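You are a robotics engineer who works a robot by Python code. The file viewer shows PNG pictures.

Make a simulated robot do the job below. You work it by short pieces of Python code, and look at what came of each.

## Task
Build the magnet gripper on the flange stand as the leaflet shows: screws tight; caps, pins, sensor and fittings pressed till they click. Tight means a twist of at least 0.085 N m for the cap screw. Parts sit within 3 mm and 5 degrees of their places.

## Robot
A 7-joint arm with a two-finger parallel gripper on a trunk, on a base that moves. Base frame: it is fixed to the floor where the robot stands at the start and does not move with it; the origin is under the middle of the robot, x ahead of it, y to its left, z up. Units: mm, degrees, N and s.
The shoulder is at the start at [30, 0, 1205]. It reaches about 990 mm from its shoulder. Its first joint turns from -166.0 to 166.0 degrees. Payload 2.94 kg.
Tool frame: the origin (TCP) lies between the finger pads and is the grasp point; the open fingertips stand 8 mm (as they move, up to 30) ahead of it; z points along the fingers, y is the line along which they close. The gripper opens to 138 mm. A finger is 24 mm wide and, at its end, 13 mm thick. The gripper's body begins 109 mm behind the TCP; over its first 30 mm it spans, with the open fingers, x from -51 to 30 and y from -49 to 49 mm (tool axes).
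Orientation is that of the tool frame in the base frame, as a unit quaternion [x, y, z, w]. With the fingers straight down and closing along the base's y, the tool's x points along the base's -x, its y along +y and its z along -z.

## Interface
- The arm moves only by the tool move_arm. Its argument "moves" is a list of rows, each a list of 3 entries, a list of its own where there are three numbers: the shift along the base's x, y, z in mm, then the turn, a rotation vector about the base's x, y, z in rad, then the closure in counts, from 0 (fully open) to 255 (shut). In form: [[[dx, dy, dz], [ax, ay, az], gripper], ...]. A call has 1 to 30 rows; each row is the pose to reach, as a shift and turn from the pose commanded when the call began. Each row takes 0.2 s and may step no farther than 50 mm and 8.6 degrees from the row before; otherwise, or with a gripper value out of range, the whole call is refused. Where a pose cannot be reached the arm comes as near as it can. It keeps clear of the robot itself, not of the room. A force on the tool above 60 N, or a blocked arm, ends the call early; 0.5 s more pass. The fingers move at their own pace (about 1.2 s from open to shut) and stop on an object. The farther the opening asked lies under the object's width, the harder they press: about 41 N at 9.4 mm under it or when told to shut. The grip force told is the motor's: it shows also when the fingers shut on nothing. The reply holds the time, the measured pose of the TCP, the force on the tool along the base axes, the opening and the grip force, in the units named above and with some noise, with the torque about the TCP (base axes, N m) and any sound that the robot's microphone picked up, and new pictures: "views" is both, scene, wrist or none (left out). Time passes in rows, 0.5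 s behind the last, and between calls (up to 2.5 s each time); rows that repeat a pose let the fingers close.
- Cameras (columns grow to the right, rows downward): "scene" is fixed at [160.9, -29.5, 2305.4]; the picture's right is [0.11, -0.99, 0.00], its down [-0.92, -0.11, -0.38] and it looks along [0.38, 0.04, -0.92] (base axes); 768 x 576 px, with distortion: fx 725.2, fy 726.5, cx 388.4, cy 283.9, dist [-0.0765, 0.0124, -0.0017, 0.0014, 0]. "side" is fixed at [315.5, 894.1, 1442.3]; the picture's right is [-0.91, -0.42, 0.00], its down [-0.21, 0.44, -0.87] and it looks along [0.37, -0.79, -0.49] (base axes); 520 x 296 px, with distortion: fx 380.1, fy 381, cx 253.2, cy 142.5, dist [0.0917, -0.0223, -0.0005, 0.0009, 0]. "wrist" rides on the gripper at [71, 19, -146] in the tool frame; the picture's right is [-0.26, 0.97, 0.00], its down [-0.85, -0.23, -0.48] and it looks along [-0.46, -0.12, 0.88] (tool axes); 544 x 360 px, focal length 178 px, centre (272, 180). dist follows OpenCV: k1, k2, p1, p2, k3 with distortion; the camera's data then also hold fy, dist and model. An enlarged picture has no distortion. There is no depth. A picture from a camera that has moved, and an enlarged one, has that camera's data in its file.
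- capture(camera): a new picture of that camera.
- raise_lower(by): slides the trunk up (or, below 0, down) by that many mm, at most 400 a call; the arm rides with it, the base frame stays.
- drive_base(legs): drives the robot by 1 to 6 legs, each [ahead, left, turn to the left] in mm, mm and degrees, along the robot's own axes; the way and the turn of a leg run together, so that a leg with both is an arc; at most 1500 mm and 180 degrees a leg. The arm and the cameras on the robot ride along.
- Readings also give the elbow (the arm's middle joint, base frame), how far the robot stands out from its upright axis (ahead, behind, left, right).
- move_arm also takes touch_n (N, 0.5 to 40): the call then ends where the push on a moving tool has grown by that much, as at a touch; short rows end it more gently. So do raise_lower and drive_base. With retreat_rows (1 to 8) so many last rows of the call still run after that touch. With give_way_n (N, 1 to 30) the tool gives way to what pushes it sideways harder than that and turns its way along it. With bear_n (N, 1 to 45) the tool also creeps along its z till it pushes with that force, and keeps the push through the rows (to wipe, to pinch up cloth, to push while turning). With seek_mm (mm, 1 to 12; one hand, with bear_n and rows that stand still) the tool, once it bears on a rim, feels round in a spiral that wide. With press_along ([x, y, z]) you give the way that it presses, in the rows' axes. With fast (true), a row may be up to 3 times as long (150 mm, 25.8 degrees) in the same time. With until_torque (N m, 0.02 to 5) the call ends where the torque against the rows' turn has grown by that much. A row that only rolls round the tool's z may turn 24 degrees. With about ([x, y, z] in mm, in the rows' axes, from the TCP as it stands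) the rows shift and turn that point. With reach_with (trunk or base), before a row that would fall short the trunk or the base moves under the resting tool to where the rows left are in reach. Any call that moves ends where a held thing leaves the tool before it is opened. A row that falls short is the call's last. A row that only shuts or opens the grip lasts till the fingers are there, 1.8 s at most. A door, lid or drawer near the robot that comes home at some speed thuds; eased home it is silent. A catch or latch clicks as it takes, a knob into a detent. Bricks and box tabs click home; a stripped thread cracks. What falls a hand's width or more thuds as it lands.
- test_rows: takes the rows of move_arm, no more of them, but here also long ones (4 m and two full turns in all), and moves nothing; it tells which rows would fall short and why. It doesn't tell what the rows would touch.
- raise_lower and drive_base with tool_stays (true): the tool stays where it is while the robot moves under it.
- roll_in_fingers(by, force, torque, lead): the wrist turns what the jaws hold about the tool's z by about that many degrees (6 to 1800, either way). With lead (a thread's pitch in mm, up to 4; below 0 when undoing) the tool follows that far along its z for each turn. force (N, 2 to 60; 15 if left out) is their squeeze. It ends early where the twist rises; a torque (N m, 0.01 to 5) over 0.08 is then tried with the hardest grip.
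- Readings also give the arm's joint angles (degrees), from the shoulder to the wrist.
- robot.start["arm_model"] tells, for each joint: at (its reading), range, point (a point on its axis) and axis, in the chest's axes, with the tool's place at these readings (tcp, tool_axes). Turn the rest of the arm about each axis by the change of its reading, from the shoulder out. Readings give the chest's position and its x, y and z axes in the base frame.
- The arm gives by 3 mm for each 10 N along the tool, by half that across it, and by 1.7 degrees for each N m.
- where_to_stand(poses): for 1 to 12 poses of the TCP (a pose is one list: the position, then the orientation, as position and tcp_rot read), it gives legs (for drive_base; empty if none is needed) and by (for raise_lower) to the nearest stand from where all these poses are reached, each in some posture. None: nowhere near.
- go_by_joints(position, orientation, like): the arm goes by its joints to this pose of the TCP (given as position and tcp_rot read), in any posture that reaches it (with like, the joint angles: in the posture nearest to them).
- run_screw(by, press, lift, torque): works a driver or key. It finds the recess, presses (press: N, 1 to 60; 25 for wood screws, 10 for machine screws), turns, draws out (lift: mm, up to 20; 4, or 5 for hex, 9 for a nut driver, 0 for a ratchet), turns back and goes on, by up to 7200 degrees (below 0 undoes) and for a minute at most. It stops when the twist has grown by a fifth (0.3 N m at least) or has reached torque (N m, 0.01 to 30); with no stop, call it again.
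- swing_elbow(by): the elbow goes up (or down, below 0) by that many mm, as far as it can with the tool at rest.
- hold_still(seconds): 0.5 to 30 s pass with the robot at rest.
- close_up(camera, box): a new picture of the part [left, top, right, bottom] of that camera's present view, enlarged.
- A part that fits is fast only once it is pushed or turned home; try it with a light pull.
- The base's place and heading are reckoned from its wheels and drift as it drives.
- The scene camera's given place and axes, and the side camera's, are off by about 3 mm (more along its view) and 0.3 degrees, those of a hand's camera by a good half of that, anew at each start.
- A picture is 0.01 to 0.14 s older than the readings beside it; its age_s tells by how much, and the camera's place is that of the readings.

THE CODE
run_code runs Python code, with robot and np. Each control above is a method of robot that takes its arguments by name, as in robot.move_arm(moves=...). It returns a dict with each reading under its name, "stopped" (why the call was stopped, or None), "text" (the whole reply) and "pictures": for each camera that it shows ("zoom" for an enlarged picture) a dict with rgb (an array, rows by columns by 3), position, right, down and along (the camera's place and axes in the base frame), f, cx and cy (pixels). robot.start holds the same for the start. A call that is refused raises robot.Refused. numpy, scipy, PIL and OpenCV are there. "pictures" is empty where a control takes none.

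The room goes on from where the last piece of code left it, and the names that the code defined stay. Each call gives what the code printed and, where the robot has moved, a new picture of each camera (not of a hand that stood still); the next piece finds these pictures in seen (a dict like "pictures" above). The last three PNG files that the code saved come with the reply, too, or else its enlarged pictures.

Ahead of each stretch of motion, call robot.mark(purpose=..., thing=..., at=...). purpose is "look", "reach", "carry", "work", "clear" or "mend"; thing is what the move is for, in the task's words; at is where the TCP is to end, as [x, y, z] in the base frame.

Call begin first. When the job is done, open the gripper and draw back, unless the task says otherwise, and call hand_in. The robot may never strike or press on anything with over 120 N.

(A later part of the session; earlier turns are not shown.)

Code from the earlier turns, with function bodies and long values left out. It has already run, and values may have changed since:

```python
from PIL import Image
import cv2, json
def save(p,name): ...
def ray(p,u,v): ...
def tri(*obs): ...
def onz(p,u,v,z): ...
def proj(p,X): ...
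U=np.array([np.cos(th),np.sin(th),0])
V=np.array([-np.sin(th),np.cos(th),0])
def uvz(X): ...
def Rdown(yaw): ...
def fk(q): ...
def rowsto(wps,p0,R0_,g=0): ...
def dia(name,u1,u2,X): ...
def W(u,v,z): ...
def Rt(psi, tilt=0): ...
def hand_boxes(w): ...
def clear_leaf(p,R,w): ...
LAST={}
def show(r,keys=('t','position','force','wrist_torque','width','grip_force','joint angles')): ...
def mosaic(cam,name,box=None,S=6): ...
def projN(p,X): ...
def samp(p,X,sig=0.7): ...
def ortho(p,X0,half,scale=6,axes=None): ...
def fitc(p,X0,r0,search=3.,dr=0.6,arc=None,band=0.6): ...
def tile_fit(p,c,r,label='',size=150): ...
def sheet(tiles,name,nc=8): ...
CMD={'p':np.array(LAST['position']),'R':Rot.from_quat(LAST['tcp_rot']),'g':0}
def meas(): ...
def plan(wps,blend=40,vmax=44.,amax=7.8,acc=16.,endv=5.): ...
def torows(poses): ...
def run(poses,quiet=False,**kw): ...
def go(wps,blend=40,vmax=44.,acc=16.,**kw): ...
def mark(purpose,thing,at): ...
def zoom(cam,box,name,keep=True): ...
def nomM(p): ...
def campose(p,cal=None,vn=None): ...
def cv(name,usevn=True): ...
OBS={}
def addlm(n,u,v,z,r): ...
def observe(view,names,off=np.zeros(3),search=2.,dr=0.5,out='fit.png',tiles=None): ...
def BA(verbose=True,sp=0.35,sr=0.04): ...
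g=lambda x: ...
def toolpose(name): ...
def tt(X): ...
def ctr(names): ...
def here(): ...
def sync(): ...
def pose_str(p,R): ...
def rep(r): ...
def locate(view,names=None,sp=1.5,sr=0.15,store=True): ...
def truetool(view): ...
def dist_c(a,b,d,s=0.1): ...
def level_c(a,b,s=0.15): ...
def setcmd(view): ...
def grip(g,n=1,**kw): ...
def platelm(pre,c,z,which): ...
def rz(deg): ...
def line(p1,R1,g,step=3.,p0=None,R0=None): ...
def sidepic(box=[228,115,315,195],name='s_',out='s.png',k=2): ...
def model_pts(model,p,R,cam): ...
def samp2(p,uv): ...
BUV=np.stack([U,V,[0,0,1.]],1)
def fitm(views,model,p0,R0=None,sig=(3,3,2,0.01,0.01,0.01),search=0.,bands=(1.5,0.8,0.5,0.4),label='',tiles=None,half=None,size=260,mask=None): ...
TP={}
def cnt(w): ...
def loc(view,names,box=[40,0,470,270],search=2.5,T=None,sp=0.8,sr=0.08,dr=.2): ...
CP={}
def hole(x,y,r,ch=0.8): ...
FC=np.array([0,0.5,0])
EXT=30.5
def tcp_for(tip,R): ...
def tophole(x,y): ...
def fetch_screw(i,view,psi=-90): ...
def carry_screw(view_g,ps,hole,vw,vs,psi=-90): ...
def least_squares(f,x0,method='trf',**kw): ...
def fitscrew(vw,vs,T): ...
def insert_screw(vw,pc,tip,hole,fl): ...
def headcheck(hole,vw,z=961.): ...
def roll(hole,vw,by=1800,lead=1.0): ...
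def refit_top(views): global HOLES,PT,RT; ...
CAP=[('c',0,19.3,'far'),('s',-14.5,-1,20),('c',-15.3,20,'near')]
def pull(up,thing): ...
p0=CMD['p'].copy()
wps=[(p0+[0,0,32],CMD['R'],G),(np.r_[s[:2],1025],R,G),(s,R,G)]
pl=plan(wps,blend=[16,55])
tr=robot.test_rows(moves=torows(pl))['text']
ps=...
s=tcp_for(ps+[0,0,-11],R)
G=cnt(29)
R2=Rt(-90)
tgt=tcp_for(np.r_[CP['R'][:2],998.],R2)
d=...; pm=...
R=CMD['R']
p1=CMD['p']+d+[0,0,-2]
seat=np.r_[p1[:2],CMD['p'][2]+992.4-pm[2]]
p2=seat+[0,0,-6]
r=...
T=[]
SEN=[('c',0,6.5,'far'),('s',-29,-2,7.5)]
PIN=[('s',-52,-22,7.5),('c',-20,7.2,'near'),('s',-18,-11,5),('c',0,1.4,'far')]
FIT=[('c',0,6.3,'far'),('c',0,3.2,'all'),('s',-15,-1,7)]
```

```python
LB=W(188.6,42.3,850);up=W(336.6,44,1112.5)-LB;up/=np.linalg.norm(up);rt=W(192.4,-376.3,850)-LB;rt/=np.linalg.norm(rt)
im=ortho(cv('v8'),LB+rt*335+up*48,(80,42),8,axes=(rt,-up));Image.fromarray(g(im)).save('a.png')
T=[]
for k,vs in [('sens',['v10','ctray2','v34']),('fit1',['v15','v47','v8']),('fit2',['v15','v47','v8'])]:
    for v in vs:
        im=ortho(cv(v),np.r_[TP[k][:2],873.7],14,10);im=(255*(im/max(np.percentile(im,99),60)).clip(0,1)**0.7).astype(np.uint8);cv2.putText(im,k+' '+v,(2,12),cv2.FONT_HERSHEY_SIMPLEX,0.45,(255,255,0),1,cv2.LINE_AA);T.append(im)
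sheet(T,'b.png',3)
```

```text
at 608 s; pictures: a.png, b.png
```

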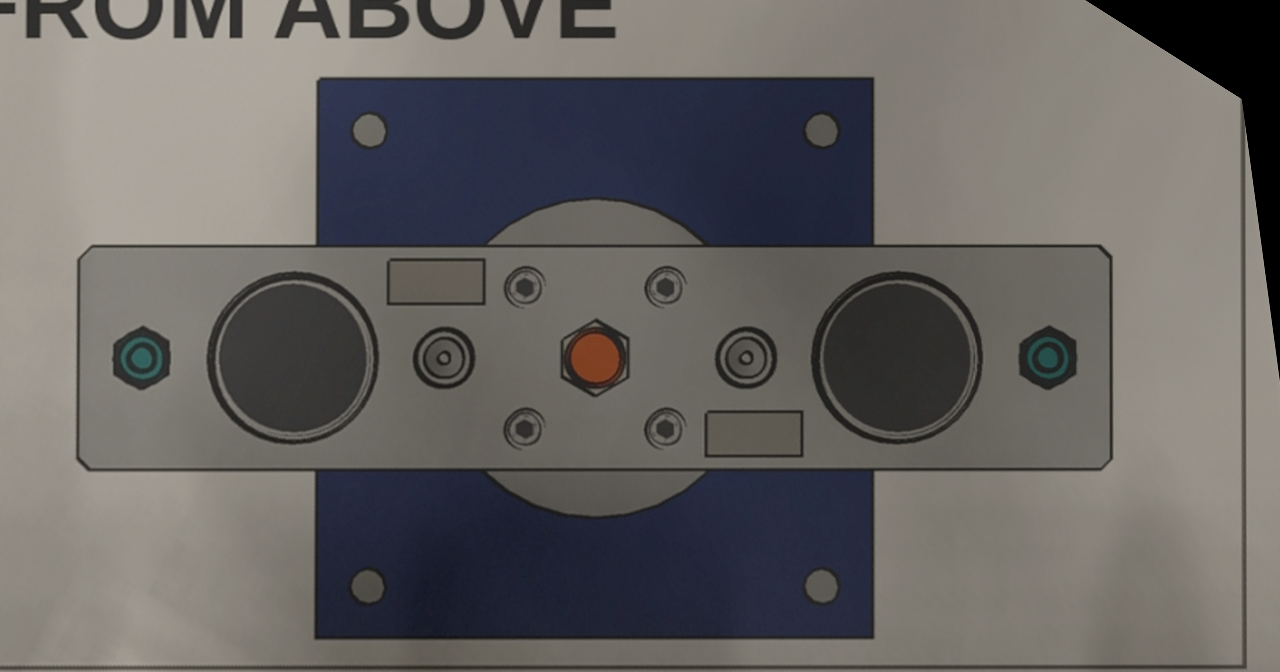

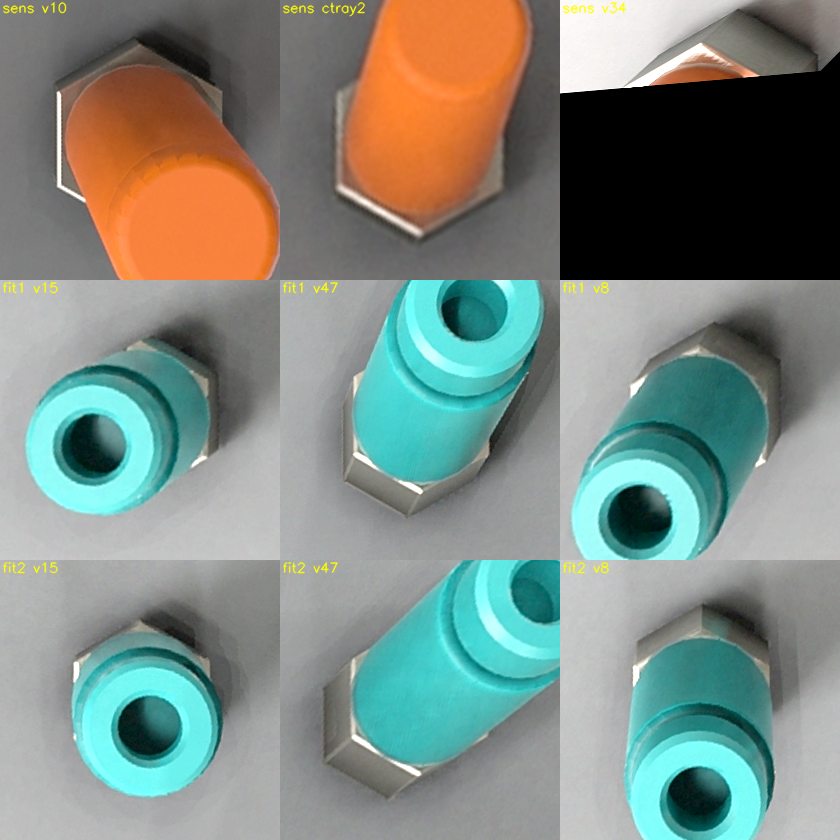

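```python
p0=CMD['p'].copy();mark('clear','cap',p0+[0,0,25]);grip(cnt(53),quiet=True)
R=Rt(-90);s=tcp_for(TP['sens']+[0,0,-19],R);G=cnt(28)
wps=[(p0+[0,0,30],CMD['R'],cnt(53)),(np.r_[s[:2],1020],R,G),(s,R,G)]
pl=plan(wps,blend=[14,50]);print(min(clear_leaf(p,Rr,50).min() for p,Rr,_ in pl))
mark('reach','sensor',s);r=run(pl)
loc('v50',['tD','tC','tA','tB'],box=[100,0,480,260])
SEN=[('c',-0.8,7.2,'far'),('s',-30,-2,7.35),('c',-31.5,7.35,'near')]
T=[];ps,_=fitm(['v50'],SEN,TP['sens'],sig=(1,1,.05,.01,.01,.01),search=2,label='sens',tiles=T,size=400);sheet(T,'fit.png')
```

```text
100.75591818172188
uvz [  56.55 -388.88  917.15] psi -89.96 zaxis [0.19 0.07] | read-cam [-0.37 -0.37  0.45] | t: 611.6 | force: [-0.7, 0.1, 0.0] | wrist_torque: [0.02, -0.01, -0.01] | width: 27.5 | grip_force: 0.0 | joint angles: [16.8, 43.6, -23.9, 103.3, 26.7, 38.7, 34.4] | joints allow a turn about the tool's z of: [160.0, -270.0]
v50 vn [-1.67 -1.12 -0.14 -0.02  0.09  0.03] med 0.06 []
true uvz [  55.17 -390.62  917.1 ] psi -89.93 zaxis [0.11 0.02] | cmd uvz [  55.9  -390.    916.53] psi -90.00 zaxis [0. 0.]
sens [  56.41 -389.74  905.03] rot [-0. -0. -0.] sd [0.06 0.1  0.05 0.01 0.01 0.01]
at 612 s; pictures: scene, wrist, side, loc.png, fit.png
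```

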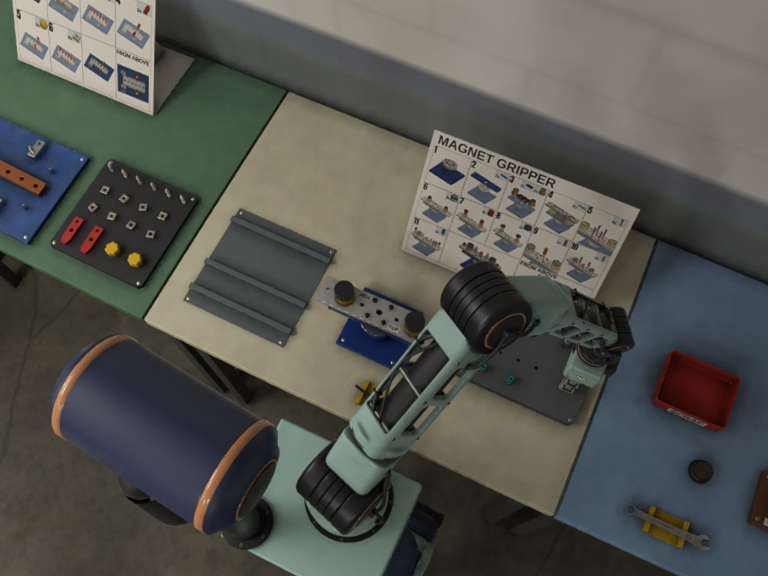

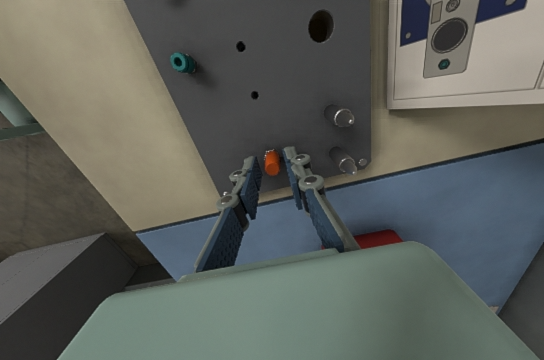

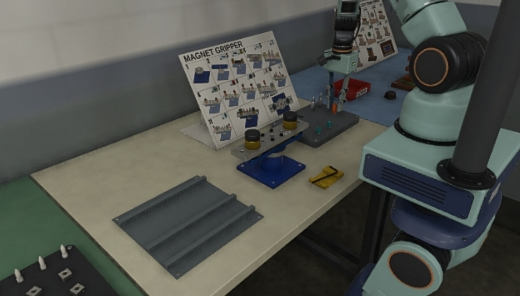

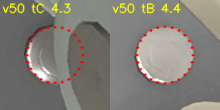

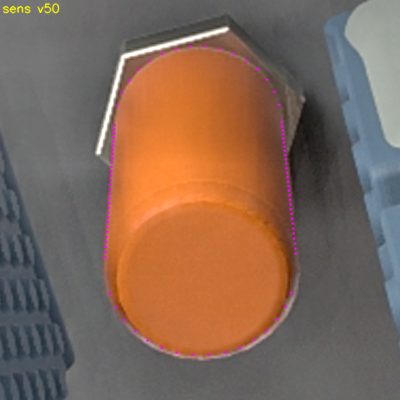

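```python
def carry_part(vg,ps,depth,thing,wmin,hole,tipz,ztop,vw,vs,box,lms):
    global G
    setcmd(vg);R=Rt(-90);s=tcp_for(ps+[0,0,-depth],R);G=255
    r=run([(s,R,cnt(wmin+8)),(s,R,G)],quiet=True)
    if r['grip_force']<35: r=grip(G,quiet=True)
    print('width',r['width'],r['grip_force'],r['force'])
    if not wmin<r['width']<wmin+5: return False
    tgt=tcp_for(np.r_[hole[:2],tipz],R);mark('carry',thing,tgt)
    r=go([(s+[0,0,20],R,G),(np.r_[s[:2],ztop-5],R,G),(np.r_[tgt[:2],ztop],R,G),(tgt,R,G)],blend=[8,55,22])
    sidepic(box,vs);loc(vw,lms,box=[140,0,400,240]);return True
if carry_part('v50',ps,19,'sensor',12,tophole(0,0),987.5,1068,'v51','s51',[240,105,310,160],['rA','rB','rC','rD']):
    p,R=truetool('v51');T=[]
    pm,Rm=fitm(['v51','s51'],{'v51':SEN,'s51':SEN[1:]},p+R.apply(FC+[0,0,EXT])+[0,0,19],sig=(1,1,.7,1,1,.01),search=1.2,label='sens',tiles=T,size=400,half=30);sheet(T,'fit.png')
    refit_top(['v51','s51']);print(uvz(pm+Rm.apply([0,0,-44])),uvz(tophole(0,0)))
```

```text
width 15.0 41.3 [-0.2, -0.2, 0.5]
uvz [   0.77    5.64 1017.63] psi -90.01 zaxis [-0.32 -0.17] | read-cam [1.02 0.36 0.77] | t: 616.1 | force: [-0.7, -0.5, -0.9] | wrist_torque: [-0.01, -0.02, -0.01] | width: 15.0 | grip_force: 40.9 | joint angles: [-34.9, 16.0, -19.0, 126.2, 8.1, 39.3, 100.7] | joints allow a turn about the tool's z of: [120.0, -340.0]
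v51 vn [0.17 0.26 0.3  0.03 0.   0.04] med 0.10 [('rC', 2.5)]
true uvz [   0.86    6.   1017.9 ] psi -89.97 zaxis [-0.33 -0.15] | cmd uvz [  -0.1     4.82 1018.  ] psi -90.00 zaxis [0. 0.]
sens [   1.01    6.58 1006.42] rot [ 0.49  0.67 -0.  ] sd [0.14 0.22 0.27 0.5  0.44 0.01]
top [  0.27   4.74 954.38] rot [0.03 0.08 0.41] sd [0.04 0.04 0.05 0.03 0.05 0.03]
[  0.5    6.96 962.43] [  0.27   4.74 954.38]
at 616 s; pictures: scene, wrist, side, s.png, loc.png, fit.png
```

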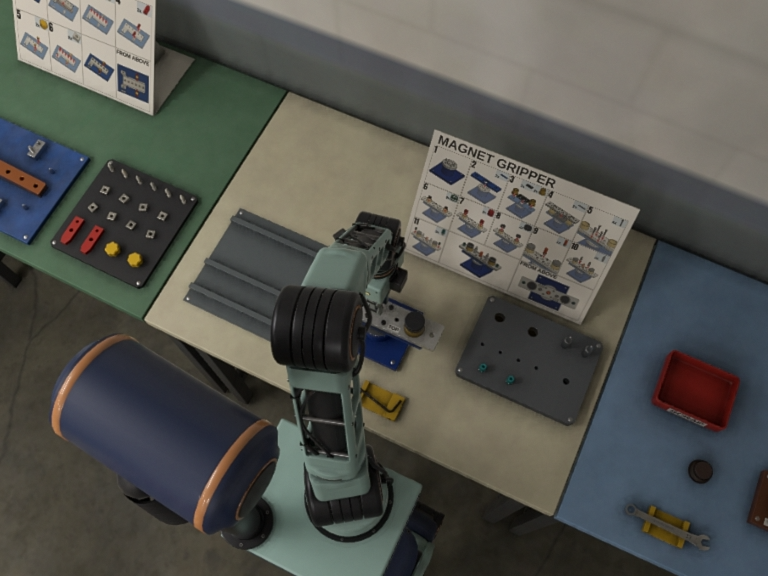

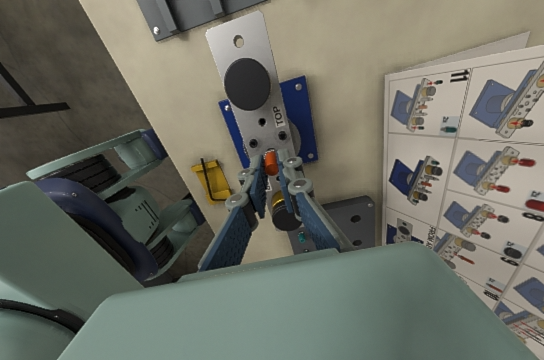

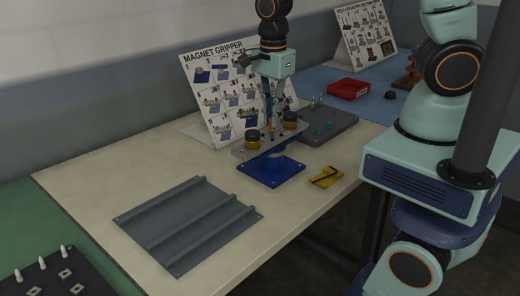

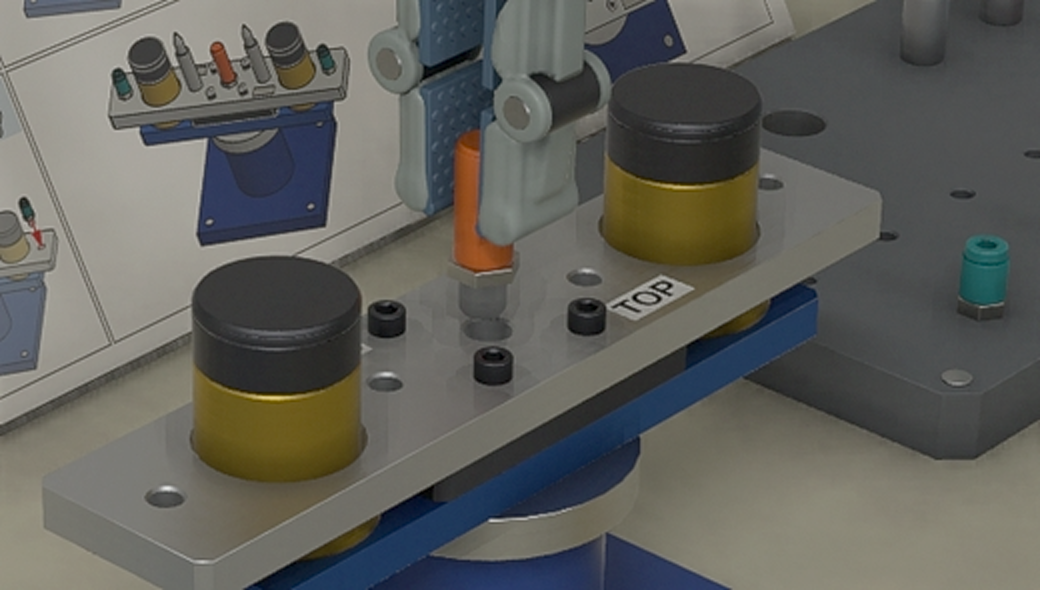

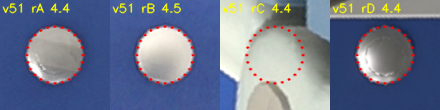

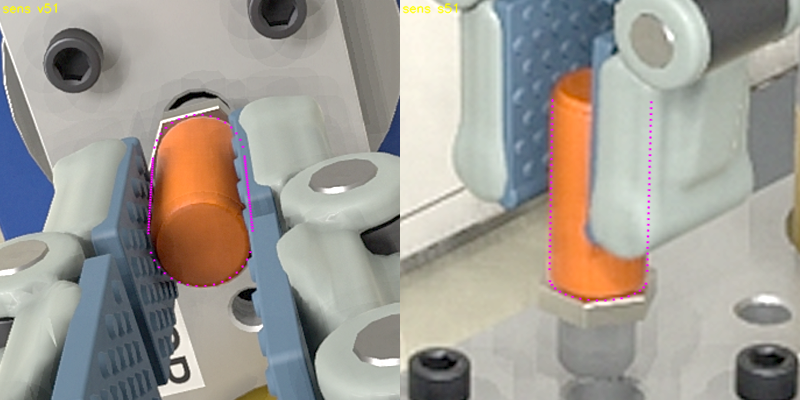

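```python
OBS.pop(('v51','rC'),None);locate('v51',sp=.8,sr=.08)
hexl=lambda z,rr:[('l',(rr*np.cos(a),rr*np.sin(a),z),(rr*np.cos(a+np.pi/3),rr*np.sin(a+np.pi/3),z)) for a in np.radians([60,120])]
def tipmask(vs):
    # leave out what the near finger hides in the side view
    def m(v,X,q):
        if v!=vs: return np.ones(len(X),bool)
        p,R=truetool(m.vw);c=R.inv().apply(q['position']-p);Xt=R.inv().apply(X-p);sy=np.sign(c[1]);hid=np.zeros(len(X),bool)
        for y in np.array([0,6,13])+m.w/2:
            t=(sy*y+.5-Xt[:,1])/(c[1]-Xt[:,1]);Q=Xt+t[:,None]*(c-Xt);hid|=(np.abs(Q[:,0])<13.2)&(Q[:,2]<31.5)&(t>-1e-3)
        return ~hid
    return m
def fitheld(vw,vs,mw,ms,depth,w,label,half=26):
    p,R=truetool(vw);T=[];mk=tipmask(vs);mk.vw=vw;mk.w=w
    pm,Rm=fitm([vw,vs],{vw:mw,vs:ms},p+R.apply(FC+[0,0,EXT])+[0,0,depth],sig=(1,1,.7,.6,.6,.01),search=1.2,bands=(1.,.6,.4,.3),label=label,tiles=T,size=480,half=half,mask=mk);sheet(T,'fit.png')
    print('in tool',R.inv().apply(pm-p));return pm,Rm
pm,Rm=fitheld('v51','s51',SEN,SEN[1:]+[('s',-44,-40,5.9),('c',-46.5,4.9,'near')],19,15,'sens')
print(uvz(pm+Rm.apply([0,0,-44])),uvz(tophole(0,0)))
```

```text
v51 vn [0.15 0.25 0.26 0.03 0.   0.04] med 0.09 []
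sens [   1.22    6.34 1006.26] rot [ 0.12  0.15 -0.  ] sd [0.11 0.16 0.25 0.32 0.29 0.01]
in tool [ 0.38  0.43 11.59]
[  1.11   6.43 962.26] [  0.27   4.74 954.38]
at 616 s; pictures: fit.png
```

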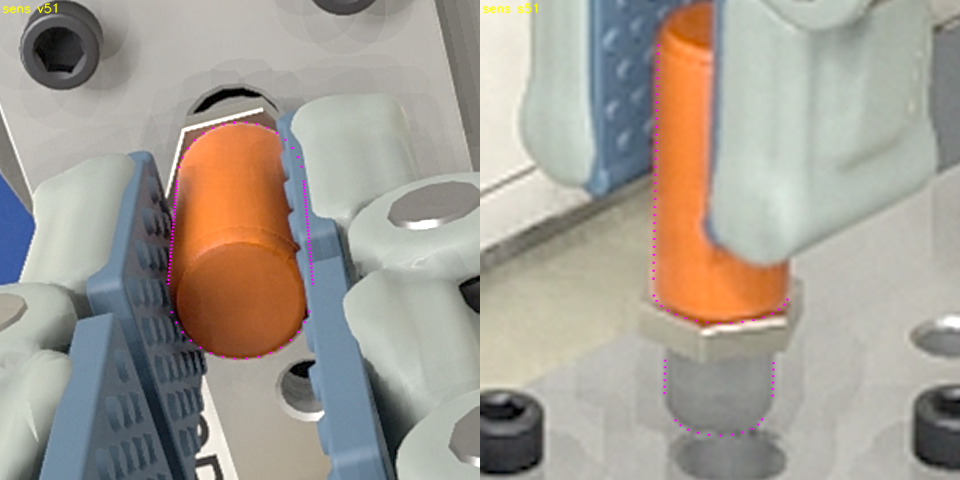

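```python
def press_in(vw,pm,Rm,stub,hole,height,thing,over=6.):
    setcmd(vw);R=CMD['R'];d=(hole-(pm+Rm.apply([0,0,-stub])))*[1,1,0];print('shift',d@BUV)
    if np.linalg.norm(d)>3: print('too far');return
    p1=CMD['p']+d+[0,0,-2];seat=np.r_[p1[:2],CMD['p'][2]+hole[2]+height-pm[2]];p2=seat+[0,0,-over]
    mark('work',thing,seat)
    r=run([(p1,R,G)]+line(seat+[0,0,1],R,G,2.,p1,R)+line(p2,R,G,1.2,seat+[0,0,1],R)+[(p2,R,G)]*2,touch_n=26)
    if 'snap' in r['text'] and not r['stopped']:
        r=pull((r['mean force'][2]+5)/2.6,thing)
    return r
r=press_in('v51',pm,Rm,44,tophole(0,0),35.3,'sensor')
sidepic([240,110,310,165],'s52')
T=[];fitm(['s52'],SEN[1:],tophole(0,0)+[0,0,35.3],sig=(.2,.2,5,.01,.01,.01),bands=(2,1,.5),label='sens',tiles=T,size=400,half=26);sheet(T,'fit.png')
```

```text
shift [-0.84 -1.68  0.  ]
uvz [   1.08    6.29 1002.57] psi -89.93 zaxis [-0.3   0.03] | read-cam [-0.76 -2.15  0.93] | t: 619.5 | force: [-2.1, 2.5, 16.2] | mean force: [-1.33, 3.08, 16.27] | wrist_torque: [0.05, 0.03, 0.01] | width: 15.0 | grip_force: 40.9 | joint angles: [-33.8, 18.1, -18.3, 127.0, 9.6, 36.5, 99.0] | joints allow a turn about the tool's z of: [120.0, -340.0] | heard: snap
uvz [   1.12    6.33 1002.64] psi -89.93 zaxis [-0.34 -0.02] | read-cam [-0.83 -2.11  0.86] | t: 620.8 | force: [0.8, 2.3, -5.0] | mean force: [0.64, 2.75, -5.56] | wrist_torque: [0.06, -0.08, 0.02] | width: 15.0 | grip_force: 41.1 | joint angles: [-33.9, 17.8, -18.4, 127.2, 9.5, 36.5, 99.2] | joints allow a turn about the tool's z of: [120.0, -340.0]
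sens [  0.34   4.81 989.84] rot [ 0. -0.  0.] sd [0.16 0.17 0.28 0.01 0.01 0.01]
at 621 s; pictures: scene, wrist, side, s.png, fit.png
```

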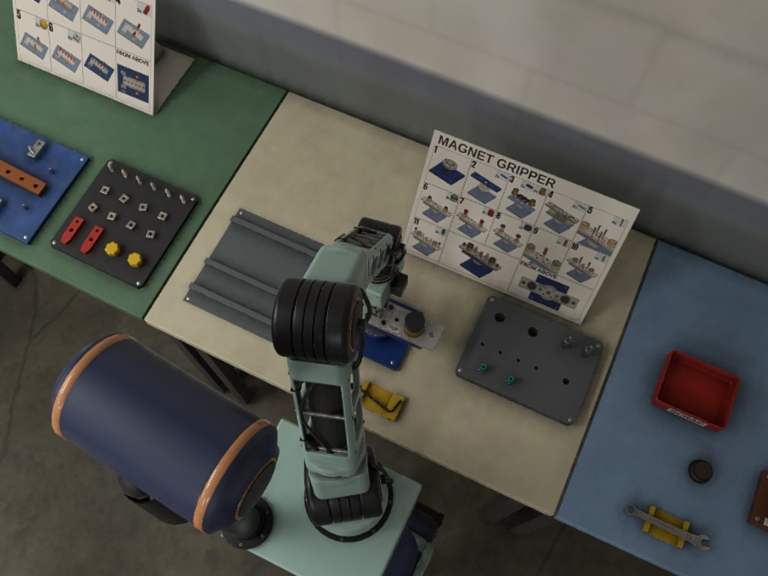

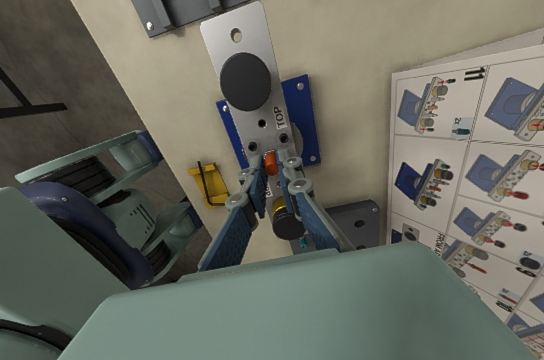

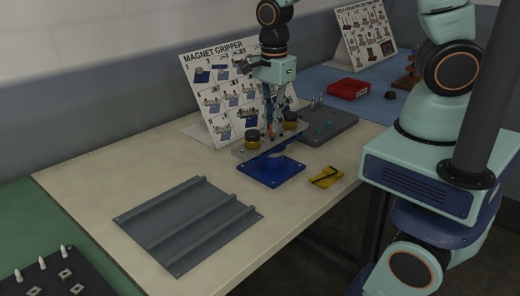

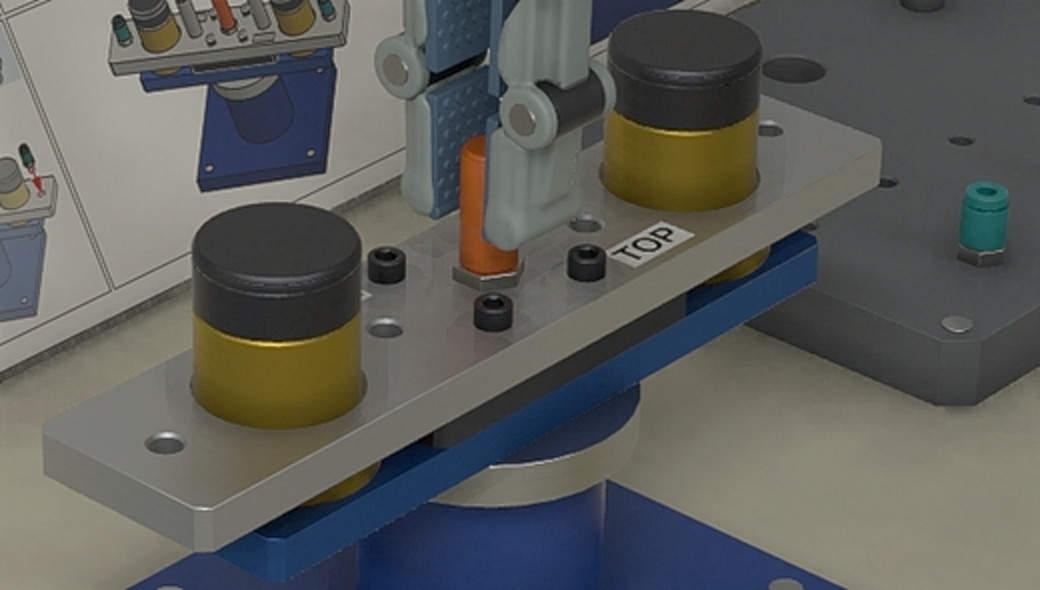

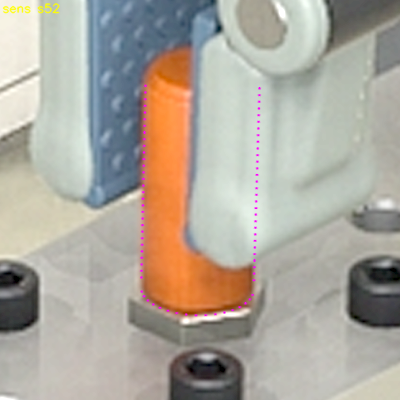

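```python
print(LAST['t'],LAST['width'],pose_str(*here()),'| cmd',pose_str(CMD['p'],CMD['R']))
def fetch_part(key,depth,thing,prev,wopen,wrel,zlift,view,model,lms=('tA','tB','tC','tD')):
    p0=CMD['p'].copy();mark('clear',prev,np.r_[p0[:2],zlift]);grip(cnt(wrel),quiet=True)
    R=Rt(-90);s=tcp_for(TP[key]+[0,0,-depth],R);Gq=cnt(wopen)
    wps=[(np.r_[p0[:2],zlift],CMD['R'],cnt(wrel)),(np.r_[s[:2],zlift-12],R,Gq),(s,R,Gq)]
    pl=plan(wps,blend=[16,55]);cl=min(clear_leaf(p,Rr,wopen).min() for p,Rr,_ in pl);print('leaflet clearance %.0f'%cl)
    if cl<15: return
    mark('reach',thing,s);r=run(pl)
    loc(view,list(lms),box=[100,0,480,260])
    T=[];ps,_=fitm([view],model,TP[key],sig=(1,1,.05,.01,.01,.01),search=1.5,label=key,tiles=T,size=400);sheet(T,'fit.png');return ps
PIN=[('s',-52,-22,7.5),('c',-53,7.5,'near'),('s',-18,-11,5),('c',0,1.4,'far')]
ps=fetch_part('pin1',35.5,'pin','sensor',28,26,1052,'v53',PIN)
```

```text
620.8 15.0 uvz [   1.12    6.33 1002.64] psi -89.93 zaxis [-0.34 -0.02] | cmd uvz [   0.02    4.31 1003.45] psi -89.97 zaxis [-0.33 -0.15]
leaflet clearance 49
uvz [ 127.13 -360.38  917.83] psi -90.43 zaxis [0.15 0.18] | read-cam [-0.24 -0.47  0.77] | t: 625.5 | force: [0.6, 0.3, -0.1] | wrist_torque: [0.01, -0.01, -0.02] | width: 28.3 | grip_force: 0.0 | joint angles: [13.6, 47.8, -20.8, 92.8, 22.7, 43.6, 46.1] | joints allow a turn about the tool's z of: [150.0, -270.0]
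drop tB 0.17; v53 vn [-0.65 -0.37  0.8  -0.02  0.05  0.  ] med 0.02 []
true uvz [ 126.54 -361.03  918.69] psi -90.43 zaxis [0.11 0.14] | cmd uvz [ 126.07 -360.    918.28] psi -90.00 zaxis [0. 0.]
pin1 [ 126.99 -359.94  923.28] rot [ 0. -0. -0.] sd [0.05 0.12 0.05 0.01 0.01 0.01]
at 626 s; pictures: scene, wrist, side, loc.png, fit.png
```

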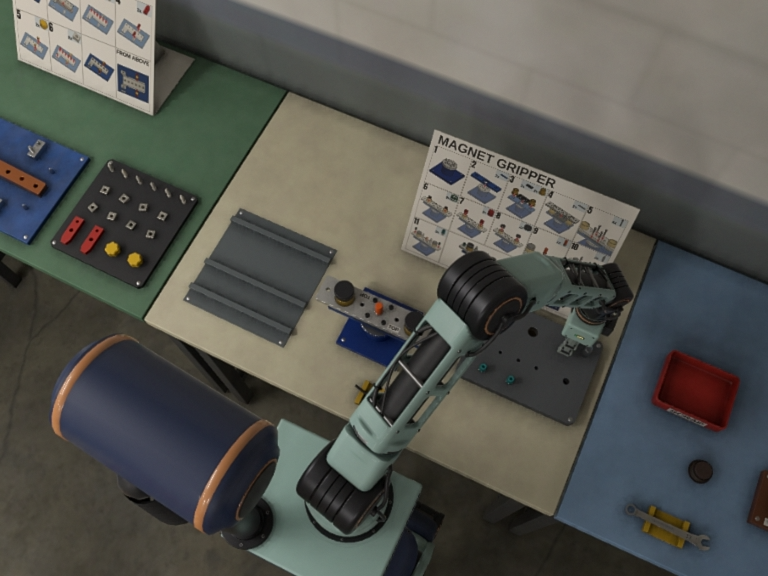

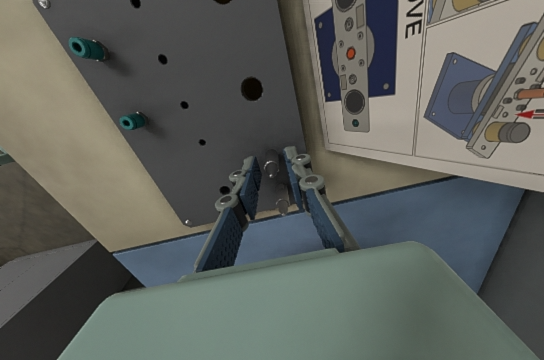

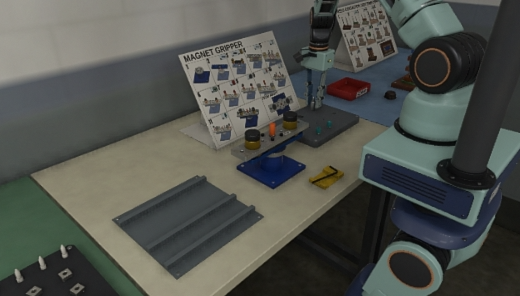

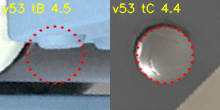

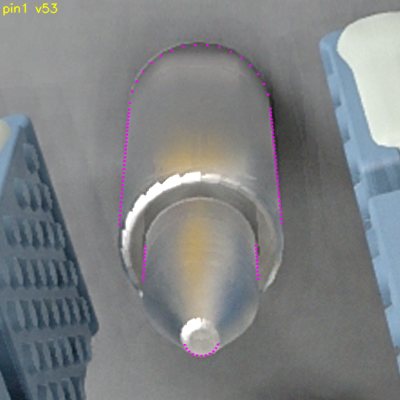

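```python
PINS=[('s',-52,-37,7.5),('c',-53.2,7.3,'near'),('s',-62,-59,4.0)]
if carry_part('v53',ps,35.5,'pin',12,tophole(0,38),989.5,1072,'v54','s54',[232,105,302,160],['rA','rB','rC','rD']):
    pm,Rm=fitheld('v54','s54',PIN,PINS,35.5,15,'pin',half=36)
    refit_top(['v54','s54']);print(uvz(pm+Rm.apply([0,0,-62])),uvz(tophole(0,38)))
```

```text
width 15.2 41.3 [0.2, 0.1, 1.0]
uvz [  -0.27   43.62 1019.42] psi -89.83 zaxis [-0.06 -0.24] | read-cam [ 0.33  0.67 -0.92] | t: 630.1 | force: [0.3, -0.5, -0.8] | wrist_torque: [-0.01, -0.05, -0.05] | width: 15.2 | grip_force: 41.0 | joint angles: [-36.7, 16.8, -15.0, 124.1, 6.5, 39.9, 107.7] | joints allow a turn about the tool's z of: [120.0, -340.0]
v54 vn [ 0.05  0.18  0.2   0.02 -0.   -0.02] med 0.09 [('rC', 1.6)]
true uvz [  -0.32   43.87 1019.6 ] psi -89.85 zaxis [-0.06 -0.22] | cmd uvz [  -0.5    42.74 1020.  ] psi -90.00 zaxis [0. 0.]
pin [   0.38   43.65 1023.95] rot [-0.03  0.05 -0.  ] sd [0.11 0.25 0.39 0.26 0.18 0.01]
in tool [-0.23  0.69 -4.35]
top [  0.4    4.83 954.41] rot [0.04 0.09 0.44] sd [0.04 0.04 0.06 0.03 0.05 0.03]
[  0.32  43.62 961.95] [  0.11  42.83 954.44]
at 630 s; pictures: scene, wrist, side, s.png, loc.png, fit.png
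```

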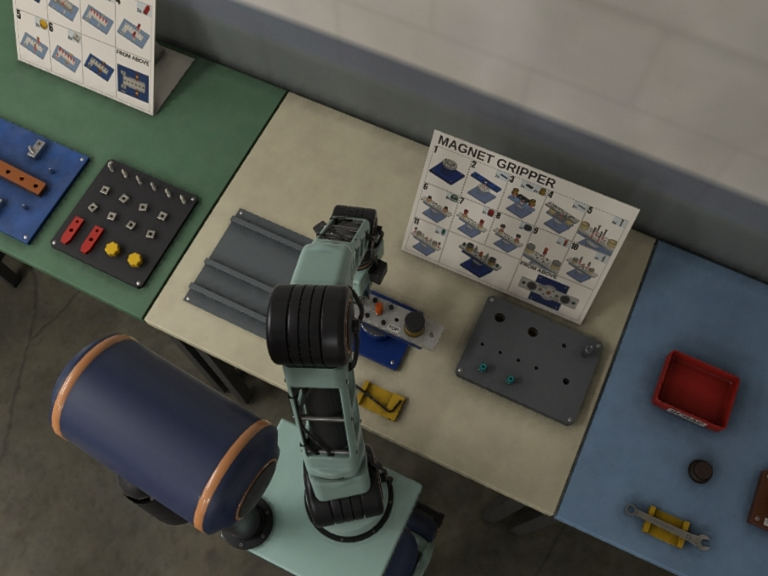

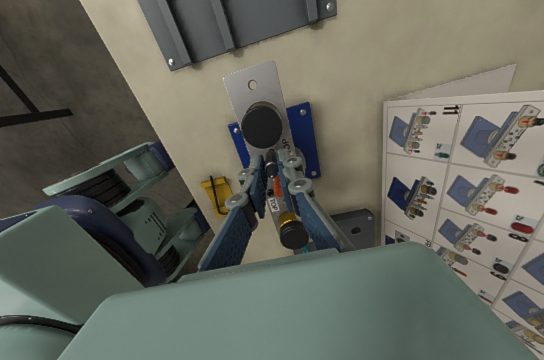

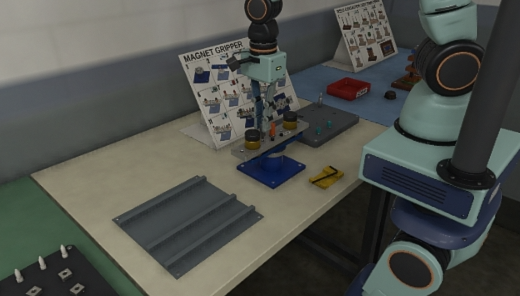

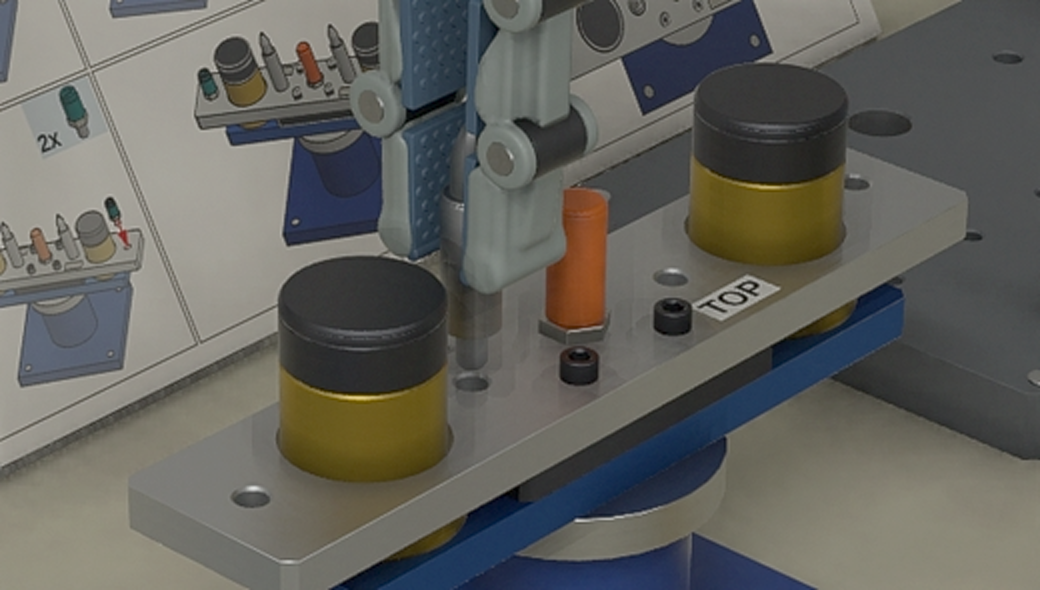

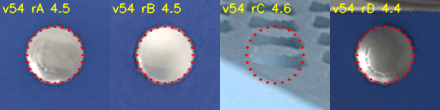

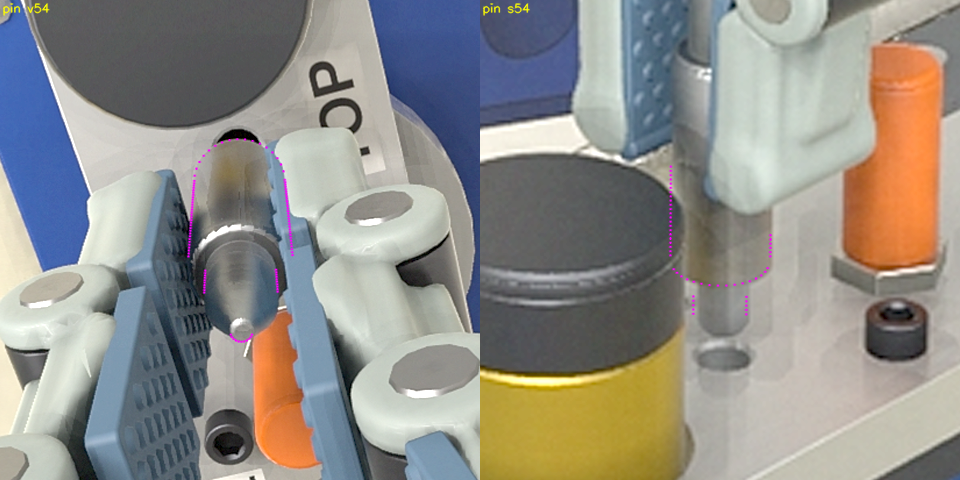

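```python
OBS.pop(('v54','rC'),None)
r=press_in('v54',pm-0.15*U-0.1*V,Rm,62,tophole(0,38),53.5,'pin')
sidepic([232,110,302,165],'s55')
T=[];fitm(['s55'],PINS[:2],tophole(0,38)+[0,0,53.5],sig=(.2,.2,5,.01,.01,.01),bands=(2,1,.5),label='pin',tiles=T,size=400,half=26);sheet(T,'fit.png')
```

```text
shift [-0.06 -0.69  0.  ]
uvz [   0.22   43.47 1003.43] psi -89.79 zaxis [ 0.11 -0.05] | read-cam [-0.49 -1.3   0.47] | t: 633.5 | force: [-1.5, 0.2, 15.3] | mean force: [-1.68, 0.38, 15.03] | wrist_torque: [-0.07, 0.08, -0.01] | width: 15.2 | grip_force: 40.6 | joint angles: [-36.1, 19.0, -14.6, 124.7, 7.4, 37.1, 106.7] | joints allow a turn about the tool's z of: [120.0, -340.0] | heard: snap
uvz [  -0.54   42.55 1004.09] psi -89.81 zaxis [-0.08 -0.21] | read-cam [ 0.37 -0.35 -0.19] | t: 634.6 | force: [0.3, 0.4, -6.6] | mean force: [0.66, 0.37, -4.88] | wrist_torque: [-0.02, -0.08, -0.03] | width: 15.2 | grip_force: 40.5 | joint angles: [-36.2, 18.7, -14.7, 124.9, 7.3, 37.3, 106.8] | joints allow a turn about the tool's z of: [120.0, -340.0]
pin [   0.09   42.81 1007.84] rot [-0.  0.  0.] sd [0.17 0.17 0.28 0.01 0.01 0.01]
at 635 s; pictures: scene, wrist, side, s.png, fit.png
```

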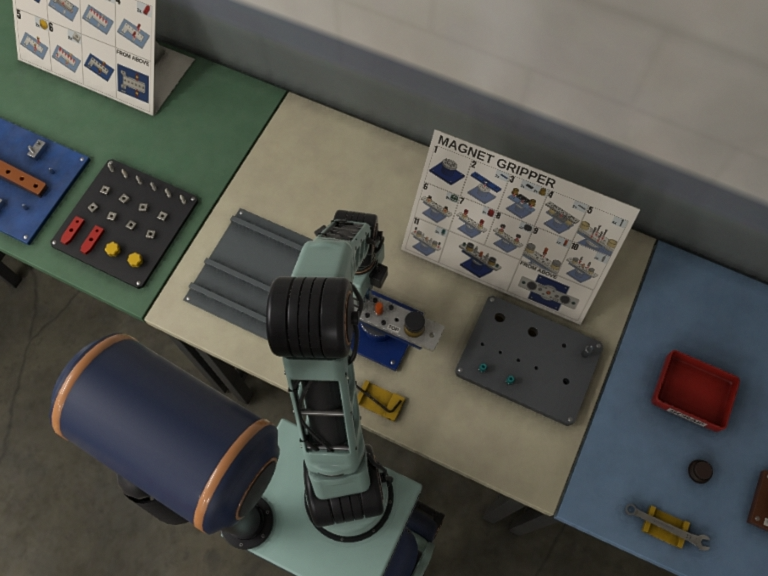

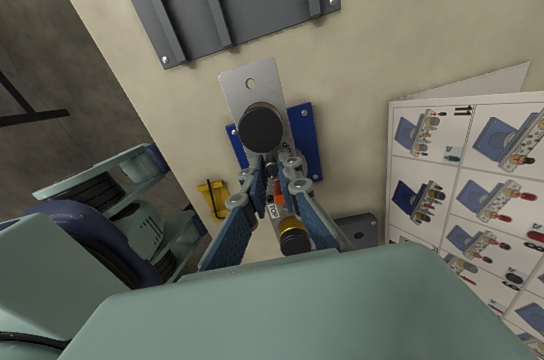

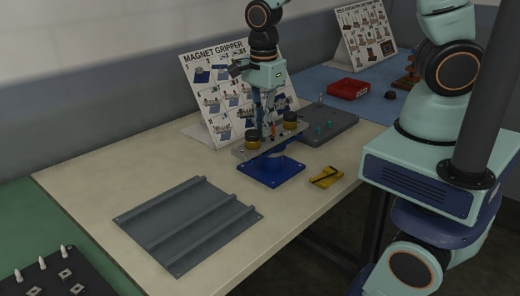

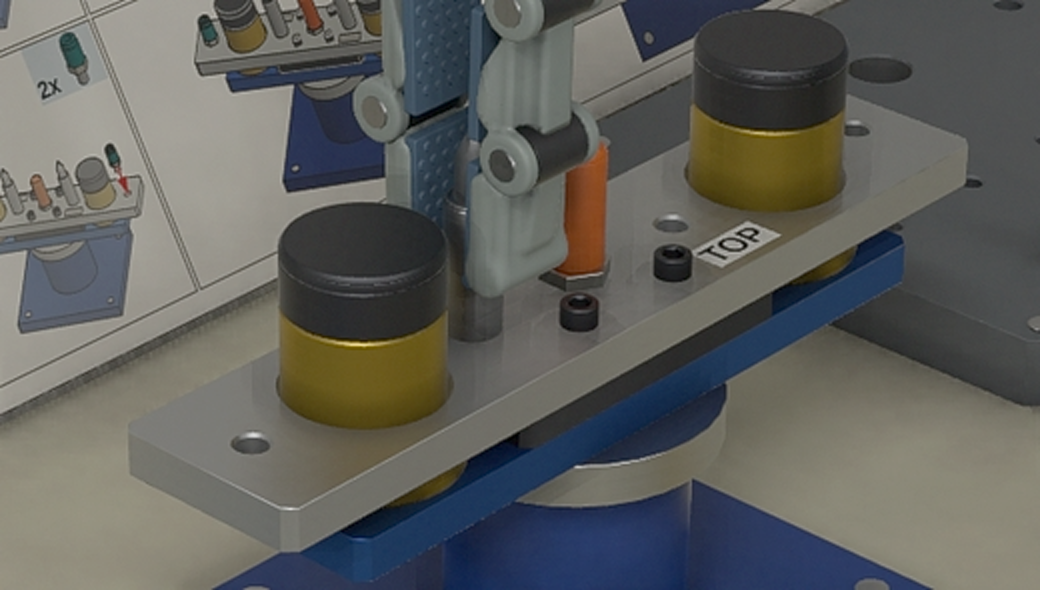

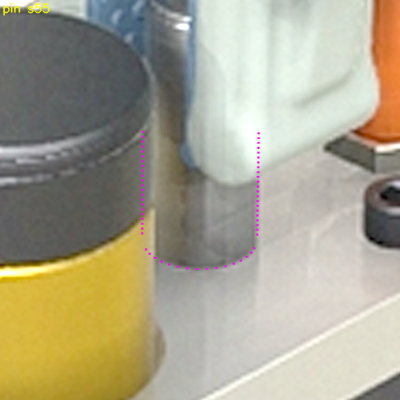

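```python
ps=fetch_part('pin2',35.5,'pin','pin',28,26,1062,'v56',PIN)
if ps is not None and np.linalg.norm((ps-truetool('v56')[0])[:2])<3:
    if carry_part('v56',ps,35.5,'pin',12,tophole(0,-38),989.5,1074,'v57','s57',[245,100,315,155],['rA','rB','rD']):
        pm,Rm=fitheld('v57','s57',PIN,PINS,35.5,15,'pin',half=36)
        refit_top(['v57','s57']);print(uvz(pm+Rm.apply([0,0,-62])),uvz(tophole(0,-38)))
```

```text
leaflet clearance 51
uvz [ 126.44 -405.22  917.9 ] psi -89.74 zaxis [ 0.15 -0.12] | read-cam [-0.71 -0.6  -0.7 ] | t: 639.8 | force: [0.2, -0.1, -0.4] | wrist_torque: [0.01, 0.01, 0.01] | width: 27.8 | grip_force: 0.0 | joint angles: [18.7, 50.3, -20.3, 87.3, 21.8, 46.1, 42.9] | joints allow a turn about the tool's z of: [150.0, -270.0]
v56 vn [-0.34 -0.17  0.69 -0.01  0.04  0.02] med 1.71 [('tB', 3.4)]
true uvz [ 126.1  -405.55  918.62] psi -89.72 zaxis [ 0.12 -0.14] | cmd uvz [ 126.14 -405.01  918.26] psi -90.00 zaxis [0. 0.]
pin2 [ 127.2  -404.8   923.26] rot [ 0. -0. -0.] sd [0.05 0.12 0.05 0.01 0.01 0.01]
width 15.2 40.1 [0.1, -1.3, 1.3]
uvz [   0.09  -32.39 1018.82] psi -90.30 zaxis [-0.06  0.41] | read-cam [-0.27 -0.51  1.98] | t: 644.4 | force: [-0.1, 0.7, -1.7] | wrist_torque: [0.02, 0.01, -0.01] | width: 15.2 | grip_force: 41.1 | joint angles: [-26.2, 13.8, -16.0, 128.7, 6.7, 38.2, 96.1] | joints allow a turn about the tool's z of: [130.0, -330.0]
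v57 vn [-0.91 -0.54  0.79 -0.03  0.06  0.01] med 0.07 []
true uvz [  -0.7   -33.31 1019.68] psi -90.29 zaxis [-0.11  0.37] | cmd uvz [   0.19  -33.17 1020.  ] psi -90.00 zaxis [0. 0.]
pin [  -0.27  -33.09 1024.44] rot [ 0.36 -0.04 -0.  ] sd [0.11 0.22 0.39 0.3  0.2  0.01]
in tool [ 0.26  0.43 -4.76]
top [  0.47   4.99 954.43] rot [0.04 0.09 0.42] sd [0.03 0.06 0.06 0.03 0.05 0.03]
[ -0.23 -32.69 962.44] [  0.75 -33.01 954.41]
at 644 s; pictures: scene, wrist, side, s.png, loc.png, fit.png
```

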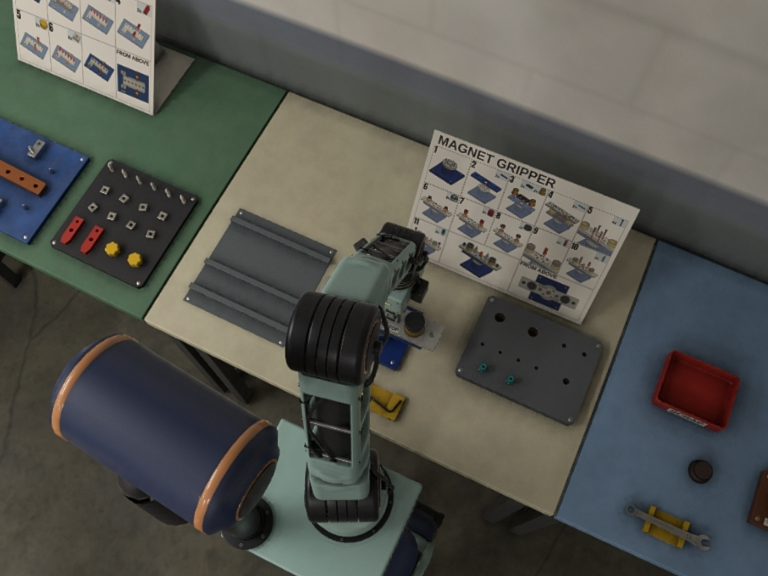

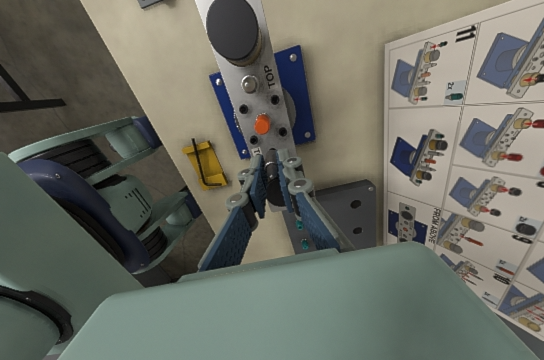

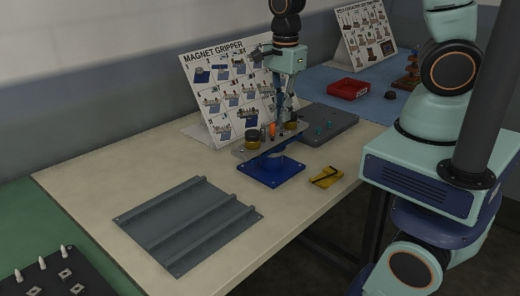

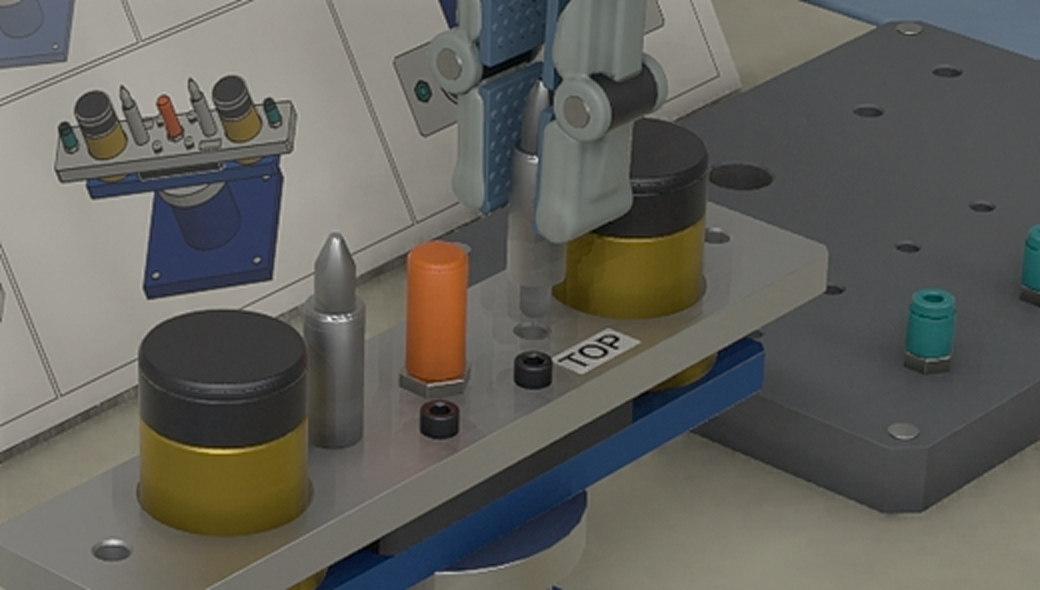

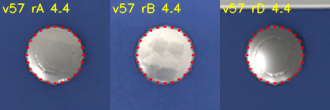

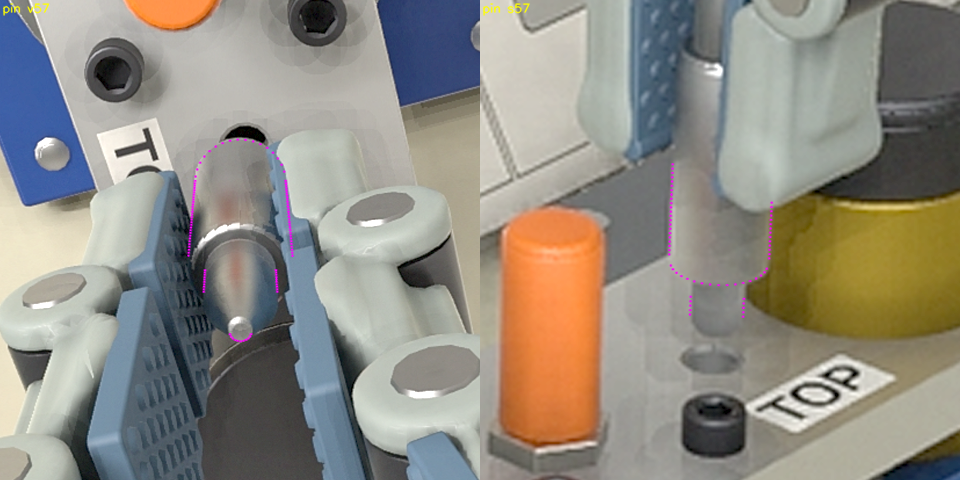

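```python
r=press_in('v57',pm+0.1*V,Rm,62,tophole(0,-38),53.5,'pin')
sidepic([245,105,315,160],'s58')
T=[];fitm(['s58'],PINS[:2],tophole(0,-38)+[0,0,53.5],sig=(.2,.2,5,.01,.01,.01),bands=(2,1,.5),label='pin',tiles=T,size=400,half=26);sheet(T,'fit.png')
```

```text
shift [ 0.97 -0.42  0.  ]
uvz [   0.87  -33.22 1002.95] psi -90.24 zaxis [-0.17  0.5 ] | read-cam [-0.35 -0.18  0.05] | t: 647.7 | force: [-4.0, -0.5, 15.5] | mean force: [-3.38, -0.38, 16.09] | wrist_torque: [-0.02, 0.12, 0.0] | width: 15.2 | grip_force: 39.7 | joint angles: [-25.4, 16.5, -15.5, 128.9, 8.1, 35.6, 94.7] | joints allow a turn about the tool's z of: [130.0, -330.0] | heard: snap
uvz [   0.97  -32.49 1002.61] psi -90.28 zaxis [-0.39  0.27] | read-cam [-0.19 -0.72  0.49] | t: 649.0 | force: [-2.4, -0.4, -9.9] | mean force: [-1.65, -0.03, -8.16] | wrist_torque: [-0.03, 0.11, -0.04] | width: 15.2 | grip_force: 41.0 | joint angles: [-25.6, 16.3, -15.6, 128.9, 7.9, 35.9, 95.0] | joints allow a turn about the tool's z of: [130.0, -330.0]
pin [   0.69  -33.06 1007.71] rot [-0.  0.  0.] sd [0.16 0.17 0.29 0.01 0.01 0.01]
at 649 s; pictures: scene, wrist, side, s.png, fit.png
```

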